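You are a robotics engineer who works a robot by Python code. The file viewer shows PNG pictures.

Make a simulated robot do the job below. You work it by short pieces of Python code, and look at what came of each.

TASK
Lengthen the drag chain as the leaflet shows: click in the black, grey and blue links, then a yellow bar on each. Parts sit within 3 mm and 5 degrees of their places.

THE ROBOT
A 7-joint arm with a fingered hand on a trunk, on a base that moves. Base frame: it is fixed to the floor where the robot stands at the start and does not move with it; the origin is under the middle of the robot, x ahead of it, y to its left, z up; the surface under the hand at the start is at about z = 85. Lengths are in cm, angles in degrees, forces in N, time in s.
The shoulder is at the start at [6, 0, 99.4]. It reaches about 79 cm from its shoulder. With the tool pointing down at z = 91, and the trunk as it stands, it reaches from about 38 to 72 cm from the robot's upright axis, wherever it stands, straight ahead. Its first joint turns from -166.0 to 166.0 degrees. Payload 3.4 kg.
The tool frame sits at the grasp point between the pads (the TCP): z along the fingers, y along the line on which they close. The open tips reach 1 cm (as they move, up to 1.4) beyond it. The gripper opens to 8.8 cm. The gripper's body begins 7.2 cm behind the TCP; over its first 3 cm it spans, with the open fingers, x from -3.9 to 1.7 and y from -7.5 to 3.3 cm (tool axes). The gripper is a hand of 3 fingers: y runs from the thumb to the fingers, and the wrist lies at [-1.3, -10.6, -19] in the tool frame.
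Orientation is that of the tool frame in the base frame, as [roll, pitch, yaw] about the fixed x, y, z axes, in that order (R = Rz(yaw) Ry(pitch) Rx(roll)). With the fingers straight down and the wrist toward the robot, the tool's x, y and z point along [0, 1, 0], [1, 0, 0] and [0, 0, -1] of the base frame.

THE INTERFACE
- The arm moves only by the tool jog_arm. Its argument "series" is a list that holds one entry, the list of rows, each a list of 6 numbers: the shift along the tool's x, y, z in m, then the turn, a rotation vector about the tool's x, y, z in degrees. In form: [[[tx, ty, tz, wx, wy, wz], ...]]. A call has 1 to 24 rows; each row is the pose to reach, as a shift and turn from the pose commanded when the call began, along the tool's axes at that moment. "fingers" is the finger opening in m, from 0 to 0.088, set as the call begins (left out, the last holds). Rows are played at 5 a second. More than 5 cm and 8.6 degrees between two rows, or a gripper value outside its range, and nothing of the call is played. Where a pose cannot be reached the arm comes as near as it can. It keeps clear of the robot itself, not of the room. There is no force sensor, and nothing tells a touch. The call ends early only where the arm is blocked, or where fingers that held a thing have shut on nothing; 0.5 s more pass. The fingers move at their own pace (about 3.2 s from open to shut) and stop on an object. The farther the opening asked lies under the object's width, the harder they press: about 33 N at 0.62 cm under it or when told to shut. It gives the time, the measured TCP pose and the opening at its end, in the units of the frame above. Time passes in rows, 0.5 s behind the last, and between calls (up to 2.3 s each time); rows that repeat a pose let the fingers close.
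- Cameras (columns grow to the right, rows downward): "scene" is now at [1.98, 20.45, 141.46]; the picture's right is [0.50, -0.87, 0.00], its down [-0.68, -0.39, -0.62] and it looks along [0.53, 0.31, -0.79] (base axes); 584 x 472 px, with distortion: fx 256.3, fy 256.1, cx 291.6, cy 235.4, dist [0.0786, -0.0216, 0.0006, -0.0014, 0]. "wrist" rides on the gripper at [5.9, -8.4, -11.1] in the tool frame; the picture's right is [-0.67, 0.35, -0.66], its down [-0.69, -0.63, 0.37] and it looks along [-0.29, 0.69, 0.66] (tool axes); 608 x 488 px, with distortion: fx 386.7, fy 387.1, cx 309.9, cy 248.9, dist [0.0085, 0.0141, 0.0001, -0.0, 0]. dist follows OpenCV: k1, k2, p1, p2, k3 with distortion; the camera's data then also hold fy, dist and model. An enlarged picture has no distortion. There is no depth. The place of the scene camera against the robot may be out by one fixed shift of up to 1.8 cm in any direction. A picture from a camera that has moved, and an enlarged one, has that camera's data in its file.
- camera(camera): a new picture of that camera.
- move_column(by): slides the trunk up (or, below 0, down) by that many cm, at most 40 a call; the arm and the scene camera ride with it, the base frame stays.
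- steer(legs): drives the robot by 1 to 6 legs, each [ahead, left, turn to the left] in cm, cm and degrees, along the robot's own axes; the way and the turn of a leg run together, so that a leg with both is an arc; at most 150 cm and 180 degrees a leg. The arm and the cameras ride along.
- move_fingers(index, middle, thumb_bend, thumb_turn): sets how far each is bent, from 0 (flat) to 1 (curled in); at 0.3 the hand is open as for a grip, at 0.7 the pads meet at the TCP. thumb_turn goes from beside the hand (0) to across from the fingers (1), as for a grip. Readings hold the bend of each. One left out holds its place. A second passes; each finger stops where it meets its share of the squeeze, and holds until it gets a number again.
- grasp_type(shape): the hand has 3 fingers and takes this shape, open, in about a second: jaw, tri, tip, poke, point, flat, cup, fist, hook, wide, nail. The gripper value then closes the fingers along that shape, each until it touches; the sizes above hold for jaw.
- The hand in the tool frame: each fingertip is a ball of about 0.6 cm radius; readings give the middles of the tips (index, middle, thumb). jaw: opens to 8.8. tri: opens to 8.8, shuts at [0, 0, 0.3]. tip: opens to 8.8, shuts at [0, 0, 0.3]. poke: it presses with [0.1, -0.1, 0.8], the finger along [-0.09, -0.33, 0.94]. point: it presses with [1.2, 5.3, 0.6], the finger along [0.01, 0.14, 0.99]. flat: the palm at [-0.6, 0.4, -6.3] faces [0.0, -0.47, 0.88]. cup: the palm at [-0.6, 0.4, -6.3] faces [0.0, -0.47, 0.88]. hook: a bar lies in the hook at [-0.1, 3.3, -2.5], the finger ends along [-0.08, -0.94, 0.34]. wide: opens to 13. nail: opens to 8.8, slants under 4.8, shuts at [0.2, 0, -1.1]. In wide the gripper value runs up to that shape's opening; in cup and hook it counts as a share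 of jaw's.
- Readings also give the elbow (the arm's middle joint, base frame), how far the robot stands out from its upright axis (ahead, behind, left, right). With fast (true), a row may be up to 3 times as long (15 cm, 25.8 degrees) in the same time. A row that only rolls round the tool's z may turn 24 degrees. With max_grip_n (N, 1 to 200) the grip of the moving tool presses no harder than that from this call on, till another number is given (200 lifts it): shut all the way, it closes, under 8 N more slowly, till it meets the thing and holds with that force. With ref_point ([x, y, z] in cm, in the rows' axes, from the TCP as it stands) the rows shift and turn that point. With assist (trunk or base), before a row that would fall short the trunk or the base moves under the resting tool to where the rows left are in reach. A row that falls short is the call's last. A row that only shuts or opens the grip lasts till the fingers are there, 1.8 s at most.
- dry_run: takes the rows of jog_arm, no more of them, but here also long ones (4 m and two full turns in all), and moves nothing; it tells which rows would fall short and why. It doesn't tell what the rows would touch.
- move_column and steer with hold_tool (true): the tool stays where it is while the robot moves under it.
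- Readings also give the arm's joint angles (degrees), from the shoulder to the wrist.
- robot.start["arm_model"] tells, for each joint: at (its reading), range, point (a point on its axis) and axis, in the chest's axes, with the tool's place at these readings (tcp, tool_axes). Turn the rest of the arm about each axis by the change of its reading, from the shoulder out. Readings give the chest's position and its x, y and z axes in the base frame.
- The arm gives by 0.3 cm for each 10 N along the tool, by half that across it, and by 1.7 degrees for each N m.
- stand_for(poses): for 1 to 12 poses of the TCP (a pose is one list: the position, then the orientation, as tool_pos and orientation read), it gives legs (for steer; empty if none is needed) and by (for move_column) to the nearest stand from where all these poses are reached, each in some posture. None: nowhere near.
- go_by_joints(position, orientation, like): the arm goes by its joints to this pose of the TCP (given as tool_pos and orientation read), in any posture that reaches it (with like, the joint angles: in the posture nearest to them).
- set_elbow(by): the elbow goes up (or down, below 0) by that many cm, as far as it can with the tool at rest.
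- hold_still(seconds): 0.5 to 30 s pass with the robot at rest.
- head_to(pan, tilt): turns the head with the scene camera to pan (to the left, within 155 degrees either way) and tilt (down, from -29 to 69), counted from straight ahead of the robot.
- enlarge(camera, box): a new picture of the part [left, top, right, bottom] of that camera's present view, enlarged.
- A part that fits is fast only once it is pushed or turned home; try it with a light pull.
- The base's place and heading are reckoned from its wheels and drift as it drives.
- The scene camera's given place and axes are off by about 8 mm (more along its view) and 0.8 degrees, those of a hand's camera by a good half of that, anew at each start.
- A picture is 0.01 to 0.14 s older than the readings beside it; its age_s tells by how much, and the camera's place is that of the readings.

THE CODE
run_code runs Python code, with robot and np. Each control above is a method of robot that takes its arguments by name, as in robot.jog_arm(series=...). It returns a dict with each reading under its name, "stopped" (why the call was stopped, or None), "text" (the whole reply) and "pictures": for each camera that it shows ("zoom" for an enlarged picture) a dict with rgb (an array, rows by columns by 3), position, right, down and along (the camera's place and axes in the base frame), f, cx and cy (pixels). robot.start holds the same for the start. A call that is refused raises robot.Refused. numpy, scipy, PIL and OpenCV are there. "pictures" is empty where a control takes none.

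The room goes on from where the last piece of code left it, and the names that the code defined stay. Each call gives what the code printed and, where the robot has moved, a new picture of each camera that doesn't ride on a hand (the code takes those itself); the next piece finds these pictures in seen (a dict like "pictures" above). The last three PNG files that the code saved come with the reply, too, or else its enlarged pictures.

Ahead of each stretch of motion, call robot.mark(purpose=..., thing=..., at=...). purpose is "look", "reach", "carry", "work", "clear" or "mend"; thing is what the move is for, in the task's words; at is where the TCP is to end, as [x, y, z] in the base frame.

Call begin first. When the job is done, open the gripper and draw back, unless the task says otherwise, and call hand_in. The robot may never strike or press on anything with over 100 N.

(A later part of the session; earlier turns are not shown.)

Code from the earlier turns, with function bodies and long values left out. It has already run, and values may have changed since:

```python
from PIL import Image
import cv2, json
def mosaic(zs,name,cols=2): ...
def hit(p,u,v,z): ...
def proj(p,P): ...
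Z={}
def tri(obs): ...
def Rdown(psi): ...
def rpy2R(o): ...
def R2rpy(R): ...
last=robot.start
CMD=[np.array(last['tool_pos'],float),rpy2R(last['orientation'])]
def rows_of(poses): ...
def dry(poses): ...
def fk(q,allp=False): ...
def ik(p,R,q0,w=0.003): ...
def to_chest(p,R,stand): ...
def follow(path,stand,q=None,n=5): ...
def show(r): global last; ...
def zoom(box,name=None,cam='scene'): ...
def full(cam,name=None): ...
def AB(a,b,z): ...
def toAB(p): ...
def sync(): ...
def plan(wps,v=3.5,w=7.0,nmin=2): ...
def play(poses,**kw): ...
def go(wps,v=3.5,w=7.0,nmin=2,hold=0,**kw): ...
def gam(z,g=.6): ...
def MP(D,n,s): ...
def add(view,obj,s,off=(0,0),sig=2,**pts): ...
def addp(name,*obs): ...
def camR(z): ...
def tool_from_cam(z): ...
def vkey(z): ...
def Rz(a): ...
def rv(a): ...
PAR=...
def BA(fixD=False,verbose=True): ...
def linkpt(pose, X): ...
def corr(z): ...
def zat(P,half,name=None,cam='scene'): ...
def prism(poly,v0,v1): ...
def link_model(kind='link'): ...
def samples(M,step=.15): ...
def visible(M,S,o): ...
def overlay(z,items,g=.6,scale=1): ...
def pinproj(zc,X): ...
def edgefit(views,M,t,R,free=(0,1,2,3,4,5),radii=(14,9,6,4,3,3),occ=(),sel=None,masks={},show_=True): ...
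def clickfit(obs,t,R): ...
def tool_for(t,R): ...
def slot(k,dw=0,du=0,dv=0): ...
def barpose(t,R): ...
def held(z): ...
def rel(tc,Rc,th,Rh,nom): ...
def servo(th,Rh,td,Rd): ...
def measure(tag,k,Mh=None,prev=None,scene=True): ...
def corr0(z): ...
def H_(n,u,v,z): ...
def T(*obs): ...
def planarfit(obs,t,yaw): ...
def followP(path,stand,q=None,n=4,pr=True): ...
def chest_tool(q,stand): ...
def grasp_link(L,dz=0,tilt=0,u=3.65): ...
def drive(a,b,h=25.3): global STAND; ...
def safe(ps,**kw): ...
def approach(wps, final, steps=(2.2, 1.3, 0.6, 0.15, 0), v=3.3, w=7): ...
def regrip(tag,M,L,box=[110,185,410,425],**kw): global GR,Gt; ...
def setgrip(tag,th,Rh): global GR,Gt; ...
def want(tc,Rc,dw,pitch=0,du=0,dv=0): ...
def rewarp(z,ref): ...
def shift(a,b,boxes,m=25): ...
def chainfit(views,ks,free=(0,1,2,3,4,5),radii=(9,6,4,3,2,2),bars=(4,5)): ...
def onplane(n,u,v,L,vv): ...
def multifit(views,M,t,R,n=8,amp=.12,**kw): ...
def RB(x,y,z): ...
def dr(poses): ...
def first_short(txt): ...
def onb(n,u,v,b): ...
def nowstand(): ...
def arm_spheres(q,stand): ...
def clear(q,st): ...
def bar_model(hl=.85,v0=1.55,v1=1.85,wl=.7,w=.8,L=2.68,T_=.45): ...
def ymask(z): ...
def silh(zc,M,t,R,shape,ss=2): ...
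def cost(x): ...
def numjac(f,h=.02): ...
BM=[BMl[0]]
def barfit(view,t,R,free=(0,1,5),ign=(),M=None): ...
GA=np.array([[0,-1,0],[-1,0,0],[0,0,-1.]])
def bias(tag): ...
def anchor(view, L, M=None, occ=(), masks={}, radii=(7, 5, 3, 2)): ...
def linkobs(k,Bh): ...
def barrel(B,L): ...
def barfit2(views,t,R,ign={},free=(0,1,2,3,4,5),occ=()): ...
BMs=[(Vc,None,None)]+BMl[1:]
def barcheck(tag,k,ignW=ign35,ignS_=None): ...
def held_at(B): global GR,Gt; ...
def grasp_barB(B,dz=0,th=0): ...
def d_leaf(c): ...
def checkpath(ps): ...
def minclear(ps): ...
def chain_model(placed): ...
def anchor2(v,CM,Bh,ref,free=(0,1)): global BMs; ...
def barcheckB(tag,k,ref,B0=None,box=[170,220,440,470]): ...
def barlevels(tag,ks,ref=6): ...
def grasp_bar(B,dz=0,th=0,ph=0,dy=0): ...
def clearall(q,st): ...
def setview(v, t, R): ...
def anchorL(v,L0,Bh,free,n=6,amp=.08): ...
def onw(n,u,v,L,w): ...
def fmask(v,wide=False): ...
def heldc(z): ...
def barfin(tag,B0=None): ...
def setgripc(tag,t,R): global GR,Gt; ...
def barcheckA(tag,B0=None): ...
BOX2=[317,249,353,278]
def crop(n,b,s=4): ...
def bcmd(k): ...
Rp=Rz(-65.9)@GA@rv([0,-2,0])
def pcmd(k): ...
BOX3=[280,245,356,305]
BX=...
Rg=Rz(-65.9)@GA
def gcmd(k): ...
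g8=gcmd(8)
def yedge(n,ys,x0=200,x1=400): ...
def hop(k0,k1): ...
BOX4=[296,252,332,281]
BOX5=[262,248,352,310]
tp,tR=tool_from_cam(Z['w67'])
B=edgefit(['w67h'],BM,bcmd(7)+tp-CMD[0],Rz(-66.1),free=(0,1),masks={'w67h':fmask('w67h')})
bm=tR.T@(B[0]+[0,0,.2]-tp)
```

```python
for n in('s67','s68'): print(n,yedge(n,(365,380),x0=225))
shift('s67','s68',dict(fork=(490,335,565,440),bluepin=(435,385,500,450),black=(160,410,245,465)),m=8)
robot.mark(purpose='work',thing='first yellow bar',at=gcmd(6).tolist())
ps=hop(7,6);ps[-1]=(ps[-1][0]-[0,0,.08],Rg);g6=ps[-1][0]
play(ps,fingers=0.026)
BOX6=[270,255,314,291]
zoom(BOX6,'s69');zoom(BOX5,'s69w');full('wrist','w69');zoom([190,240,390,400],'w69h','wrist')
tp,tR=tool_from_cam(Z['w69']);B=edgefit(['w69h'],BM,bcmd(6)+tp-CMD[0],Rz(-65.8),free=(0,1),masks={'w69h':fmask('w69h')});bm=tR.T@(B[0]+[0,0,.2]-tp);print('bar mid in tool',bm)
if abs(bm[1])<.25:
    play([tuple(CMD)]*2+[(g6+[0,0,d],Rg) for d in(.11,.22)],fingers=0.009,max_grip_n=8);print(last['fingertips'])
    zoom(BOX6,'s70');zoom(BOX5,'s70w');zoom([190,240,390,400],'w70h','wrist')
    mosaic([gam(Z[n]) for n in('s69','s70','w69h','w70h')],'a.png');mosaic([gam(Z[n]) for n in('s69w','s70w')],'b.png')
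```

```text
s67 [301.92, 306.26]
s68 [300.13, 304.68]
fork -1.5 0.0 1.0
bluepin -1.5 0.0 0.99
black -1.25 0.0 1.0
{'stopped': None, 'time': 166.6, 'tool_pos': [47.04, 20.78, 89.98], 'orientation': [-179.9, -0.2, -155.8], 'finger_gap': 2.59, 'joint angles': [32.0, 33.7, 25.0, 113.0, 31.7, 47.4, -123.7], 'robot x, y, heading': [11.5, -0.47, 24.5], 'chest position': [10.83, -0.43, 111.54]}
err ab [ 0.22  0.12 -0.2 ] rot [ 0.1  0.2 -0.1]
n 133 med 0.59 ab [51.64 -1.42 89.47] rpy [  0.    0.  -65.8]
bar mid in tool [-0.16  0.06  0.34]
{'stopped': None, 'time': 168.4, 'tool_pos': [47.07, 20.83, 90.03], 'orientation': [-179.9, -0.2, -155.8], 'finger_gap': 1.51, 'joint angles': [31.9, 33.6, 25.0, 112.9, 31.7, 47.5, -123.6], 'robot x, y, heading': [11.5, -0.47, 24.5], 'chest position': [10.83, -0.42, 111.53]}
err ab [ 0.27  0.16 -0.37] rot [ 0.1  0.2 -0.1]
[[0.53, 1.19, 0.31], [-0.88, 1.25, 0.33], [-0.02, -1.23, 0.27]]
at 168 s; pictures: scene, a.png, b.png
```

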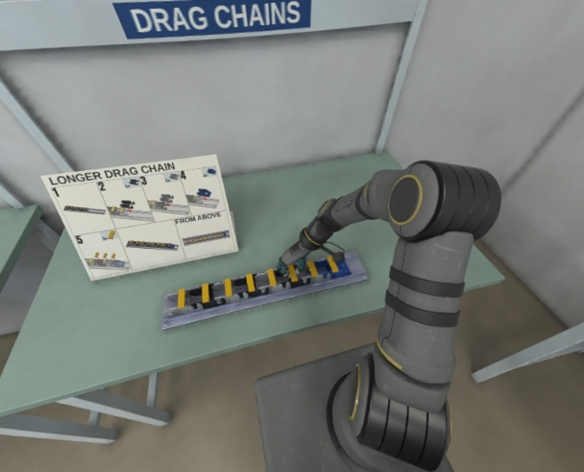

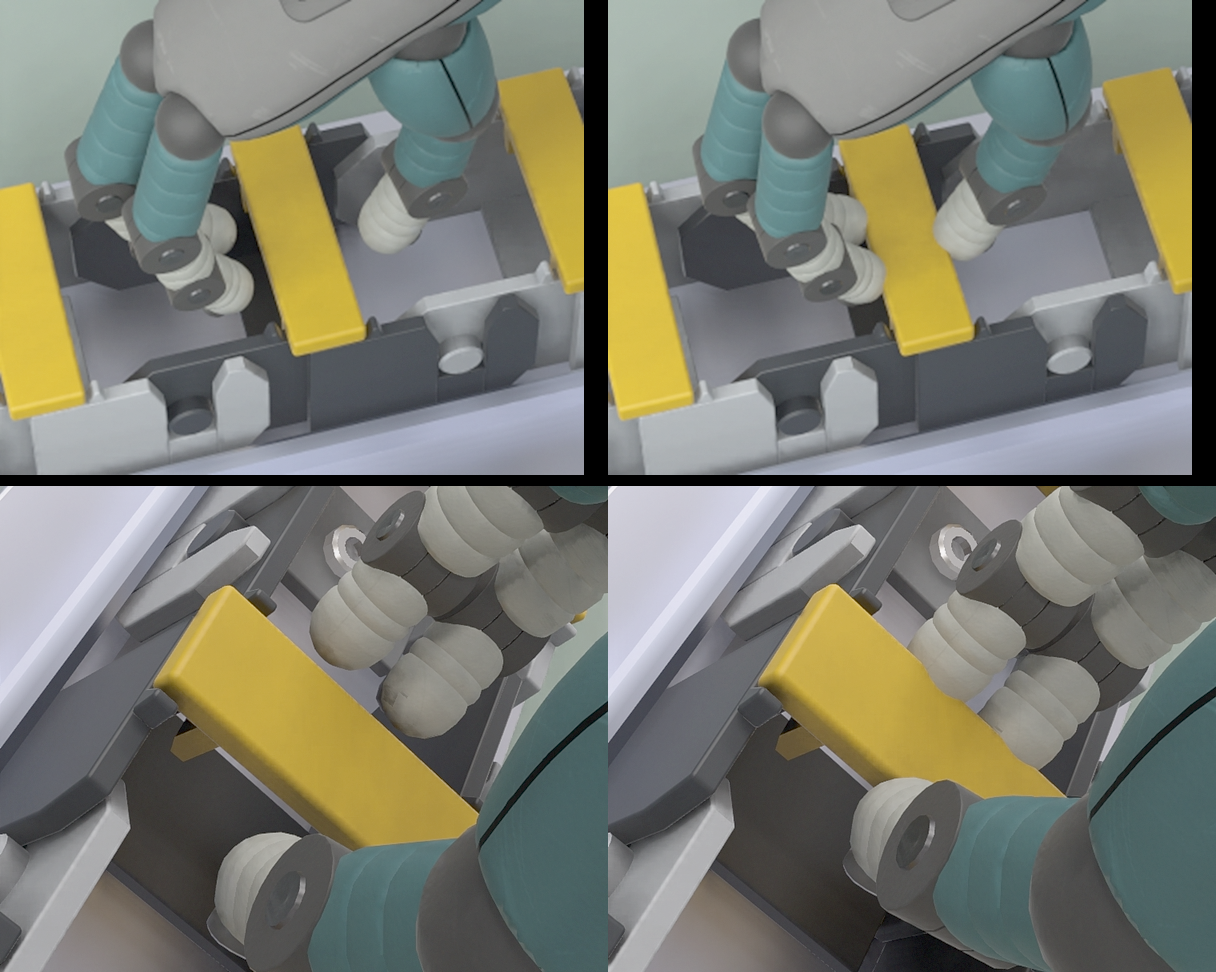

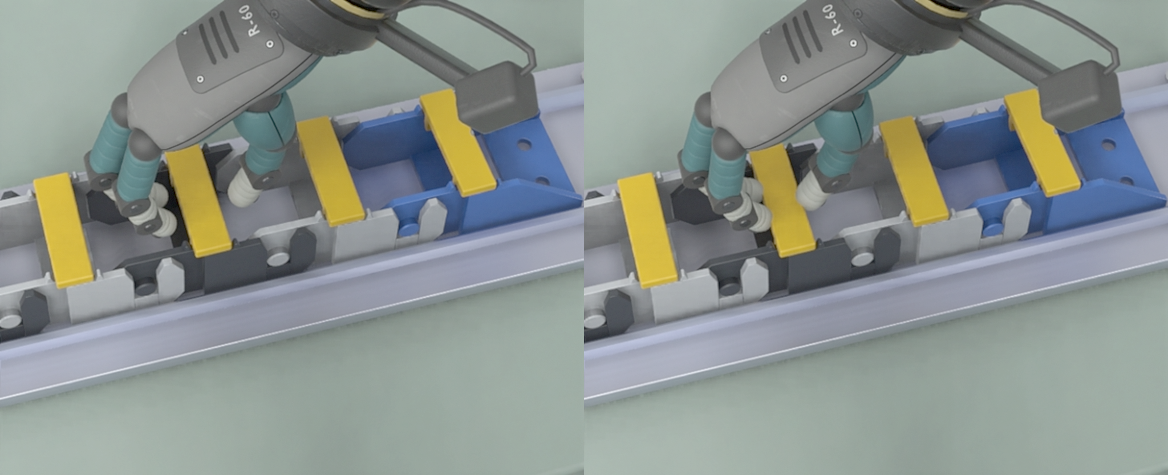

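```python
shift('s69','s70',dict(L5bar=(10,370,100,425),L5tip=(212,352,272,440),blackpin=(167,395,212,436),barend=(285,315,380,358),greypin=(430,305,540,385)),m=8)
zoom([298,275,312,287],'s70p');zoom([278,280,292,292],'s70q');zoom([318,272,332,284],'s70r')
mosaic([gam(Z['s70q']),gam(Z['s70p']),gam(Z['s70r']),gam(Z['w17p'])],'a.png')
mosaic([crop('w51h',(0,190,180,340)),crop('w50h',(0,200,180,350))],'b.png')
```

```text
L5bar 0.5 0.0 1.0
L5tip 0.5 0.0 1.0
blackpin 0.5 0.0 0.99
barend 0.25 0.0 1.0
greypin 0.5 0.0 1.0
at 168 s; pictures: a.png, b.png
```

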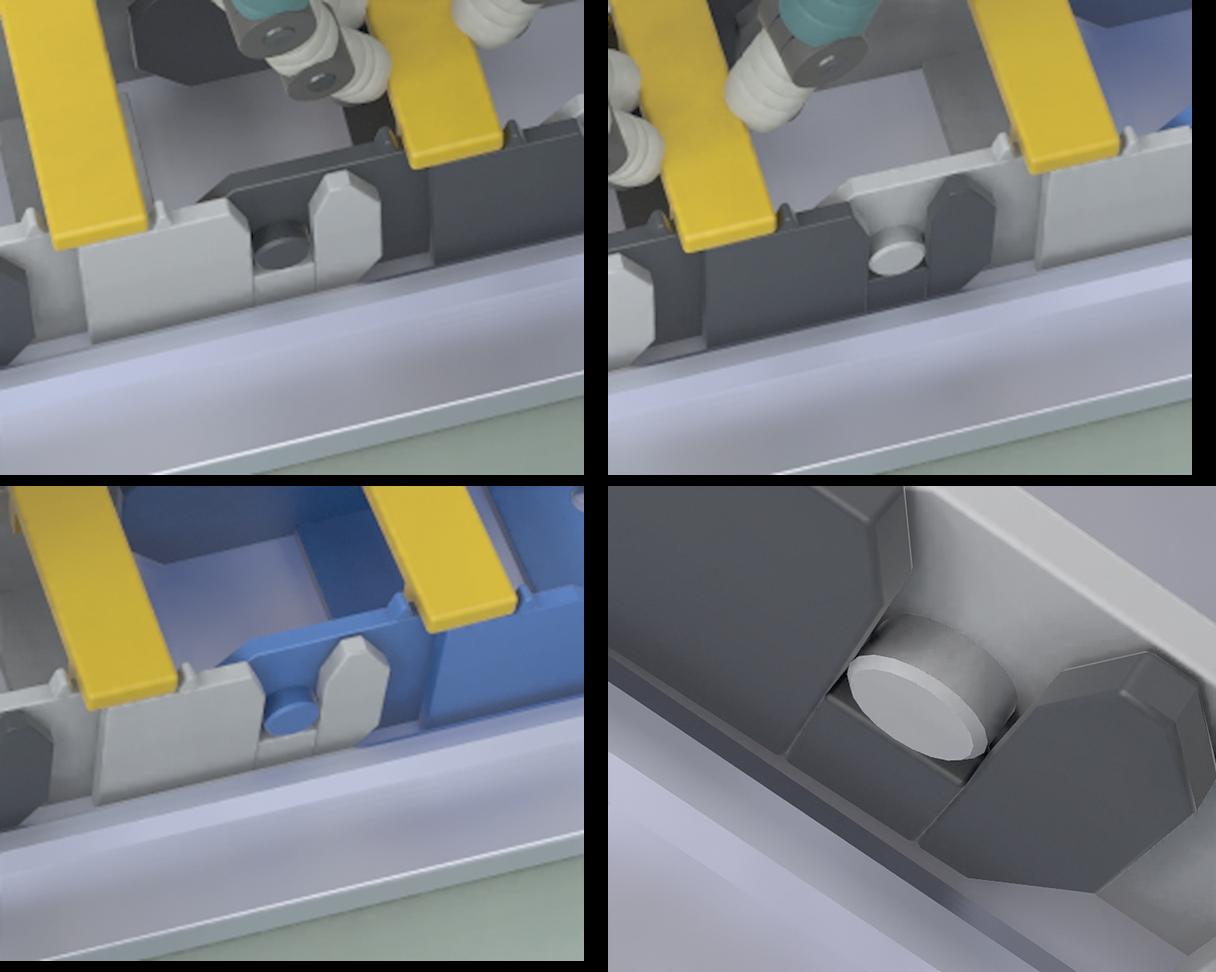

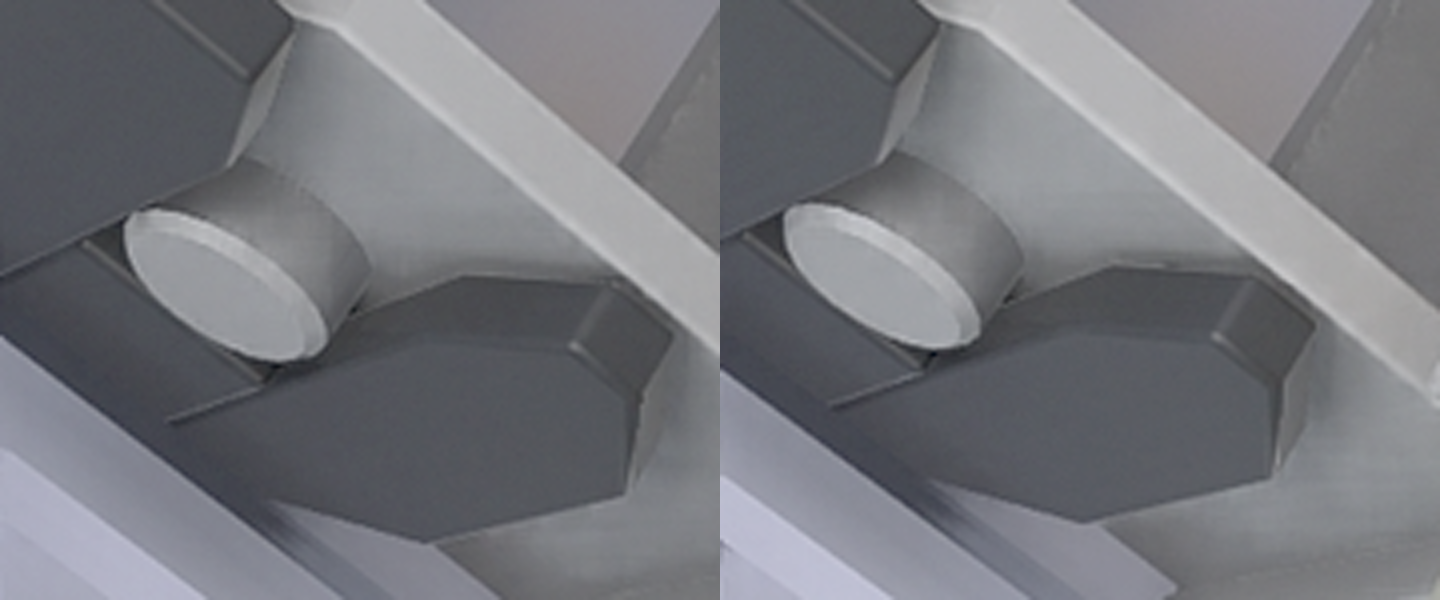

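```python
p=AB(49,-10,102)
robot.mark(purpose='clear',thing='first yellow bar',at=p.tolist())
c0=CMD[0].copy();CMD[0]=g6+[0,0,.05];rest=plan([(g6+[0,0,3.5],Rg)],v=1.8);first=(CMD[0].copy(),Rg);CMD[0]=c0
play([first]*4+rest,fingers=0.028)
go([(p,Rdown(90))],fingers=0.07)
full('scene','sEnd');zoom([150,235,380,345],'sEndz')
cs=[]
for k in range(1,9):
    c=AB(51.55+.1*(6-k),-1.4+6.02*(6-k),89.3);z=zat(c,18,'fb%d'%k);PAR[vkey(z)]=np.zeros(6)
    keep=BMs;BMs=BMs[:1];B=barfit2(['fb%d'%k],c,Rz(-65.8),free=(0,1,5));BMs=keep;cs.append(toAB(B[0]))
cs=np.array(cs);ks=np.arange(1,9)
print('across',cs[:,0]-np.polyval(np.polyfit(ks[:5],cs[:5,0],1),ks));print('along',cs[:,1]-np.polyval(np.polyfit(ks[:5],cs[:5,1],1),ks))
Image.fromarray(cv2.resize(Z['sEndz']['rgb'],None,fx=2,fy=2,interpolation=cv2.INTER_CUBIC)).save('a.png');mosaic([zoom(BOX5)],'b.png',1)
```

```text
{'stopped': None, 'time': 170.3, 'tool_pos': [47.08, 20.78, 93.47], 'orientation': [-179.8, -0.1, -155.8], 'finger_gap': 2.83, 'joint angles': [32.7, 27.9, 25.8, 113.3, 32.0, 51.9, -120.9], 'robot x, y, heading': [11.5, -0.47, 24.5], 'chest position': [10.82, -0.43, 111.54]}
err ab [ 0.26  0.11 -0.21] rot [ 0.2  0.1 -0.1]
{'stopped': None, 'time': 172.0, 'tool_pos': [48.79, 12.29, 101.94], 'orientation': [-179.9, -0.1, -179.8], 'finger_gap': 7.31, 'joint angles': [44.5, 8.2, 20.1, 119.5, 40.3, 60.1, -112.9], 'robot x, y, heading': [11.5, -0.47, 24.5], 'chest position': [10.81, -0.45, 111.54]}
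err ab [ 0.36  0.26 -0.06] rot [ 0.1  0.1 -0.2]
bar [52.5  28.75 89.3 ] [  0.     0.   -66.43] miss 0.039
bar [52.34 22.75 89.3 ] [  0.     0.   -66.64] miss 0.044
bar [52.19 16.72 89.3 ] [  0.     0.   -66.33] miss 0.029
bar [52.01 10.7  89.3 ] [  0.     0.   -66.59] miss 0.039
bar [51.86  4.65 89.3 ] [  0.     0.   -66.36] miss 0.015
bar [51.68 -1.36 89.3 ] [  0.     0.   -65.52] miss 0.047
bar [51.5 -7.4 89.3] [  0.     0.   -66.09] miss 0.03
bar [ 51.34 -13.44  89.3 ] [  0.     0.   -64.75] miss 0.031
across [-0.   -0.    0.01 -0.01  0.   -0.02 -0.04 -0.03]
along [-0.01  0.01  0.    0.01 -0.02  0.   -0.02 -0.03]
at 172 s; pictures: scene, a.png, b.png
```

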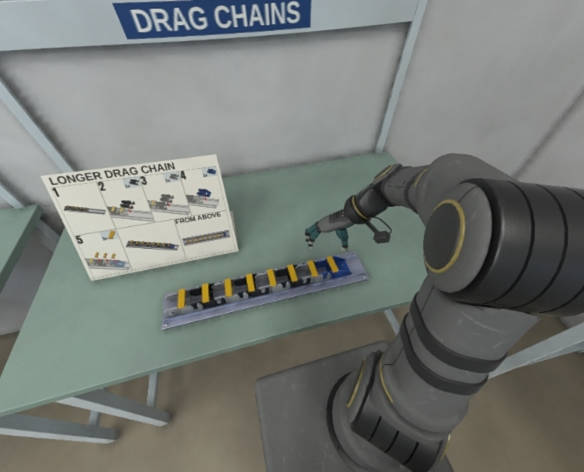

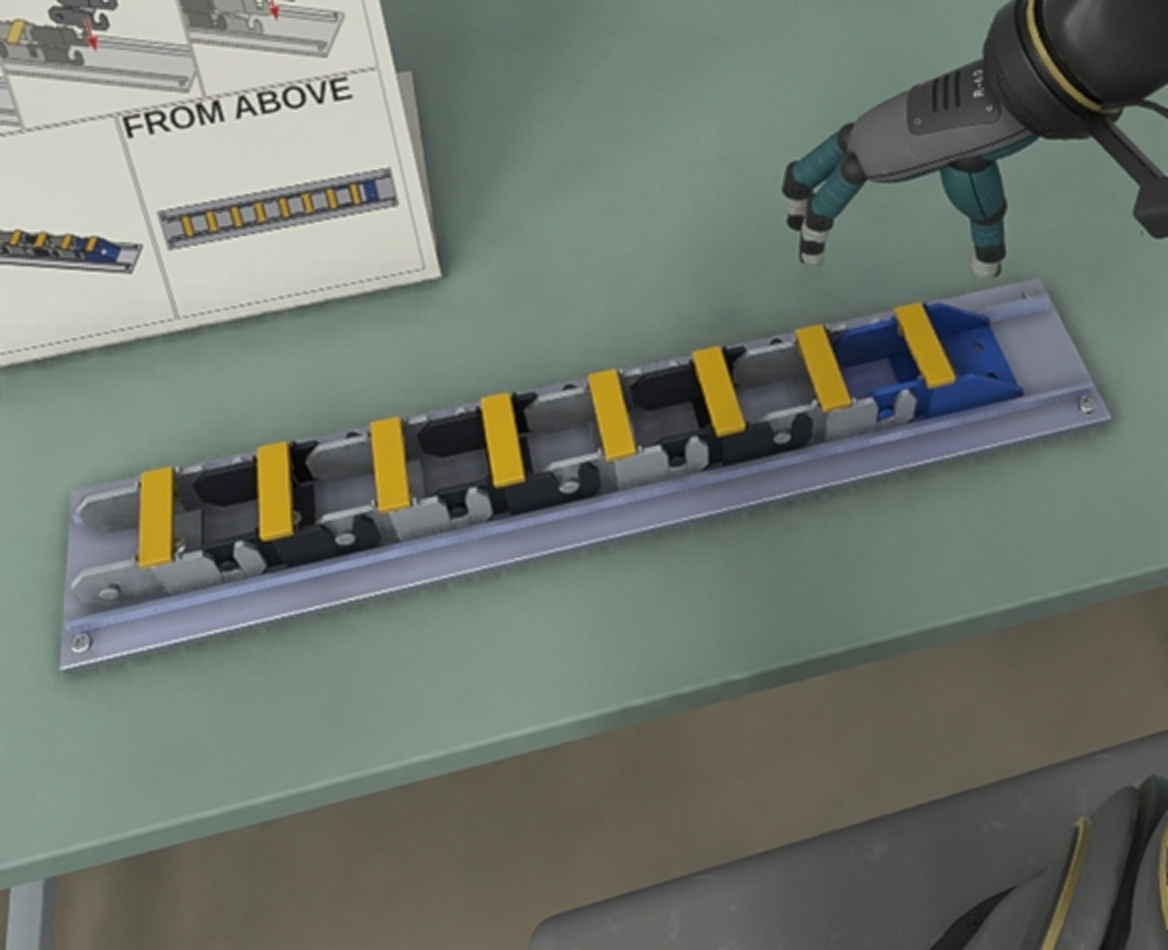

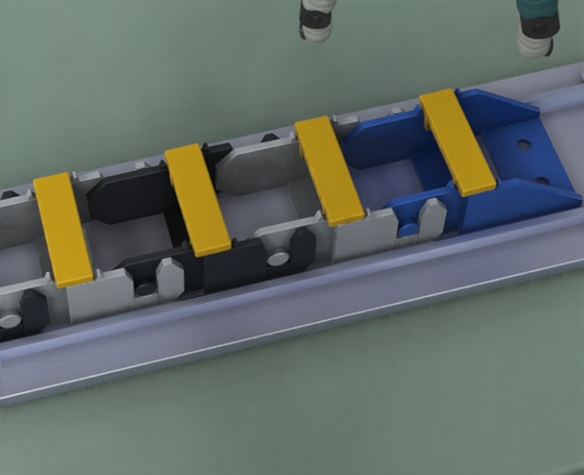

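Request:
hand_in()

```text
Handed in.
```

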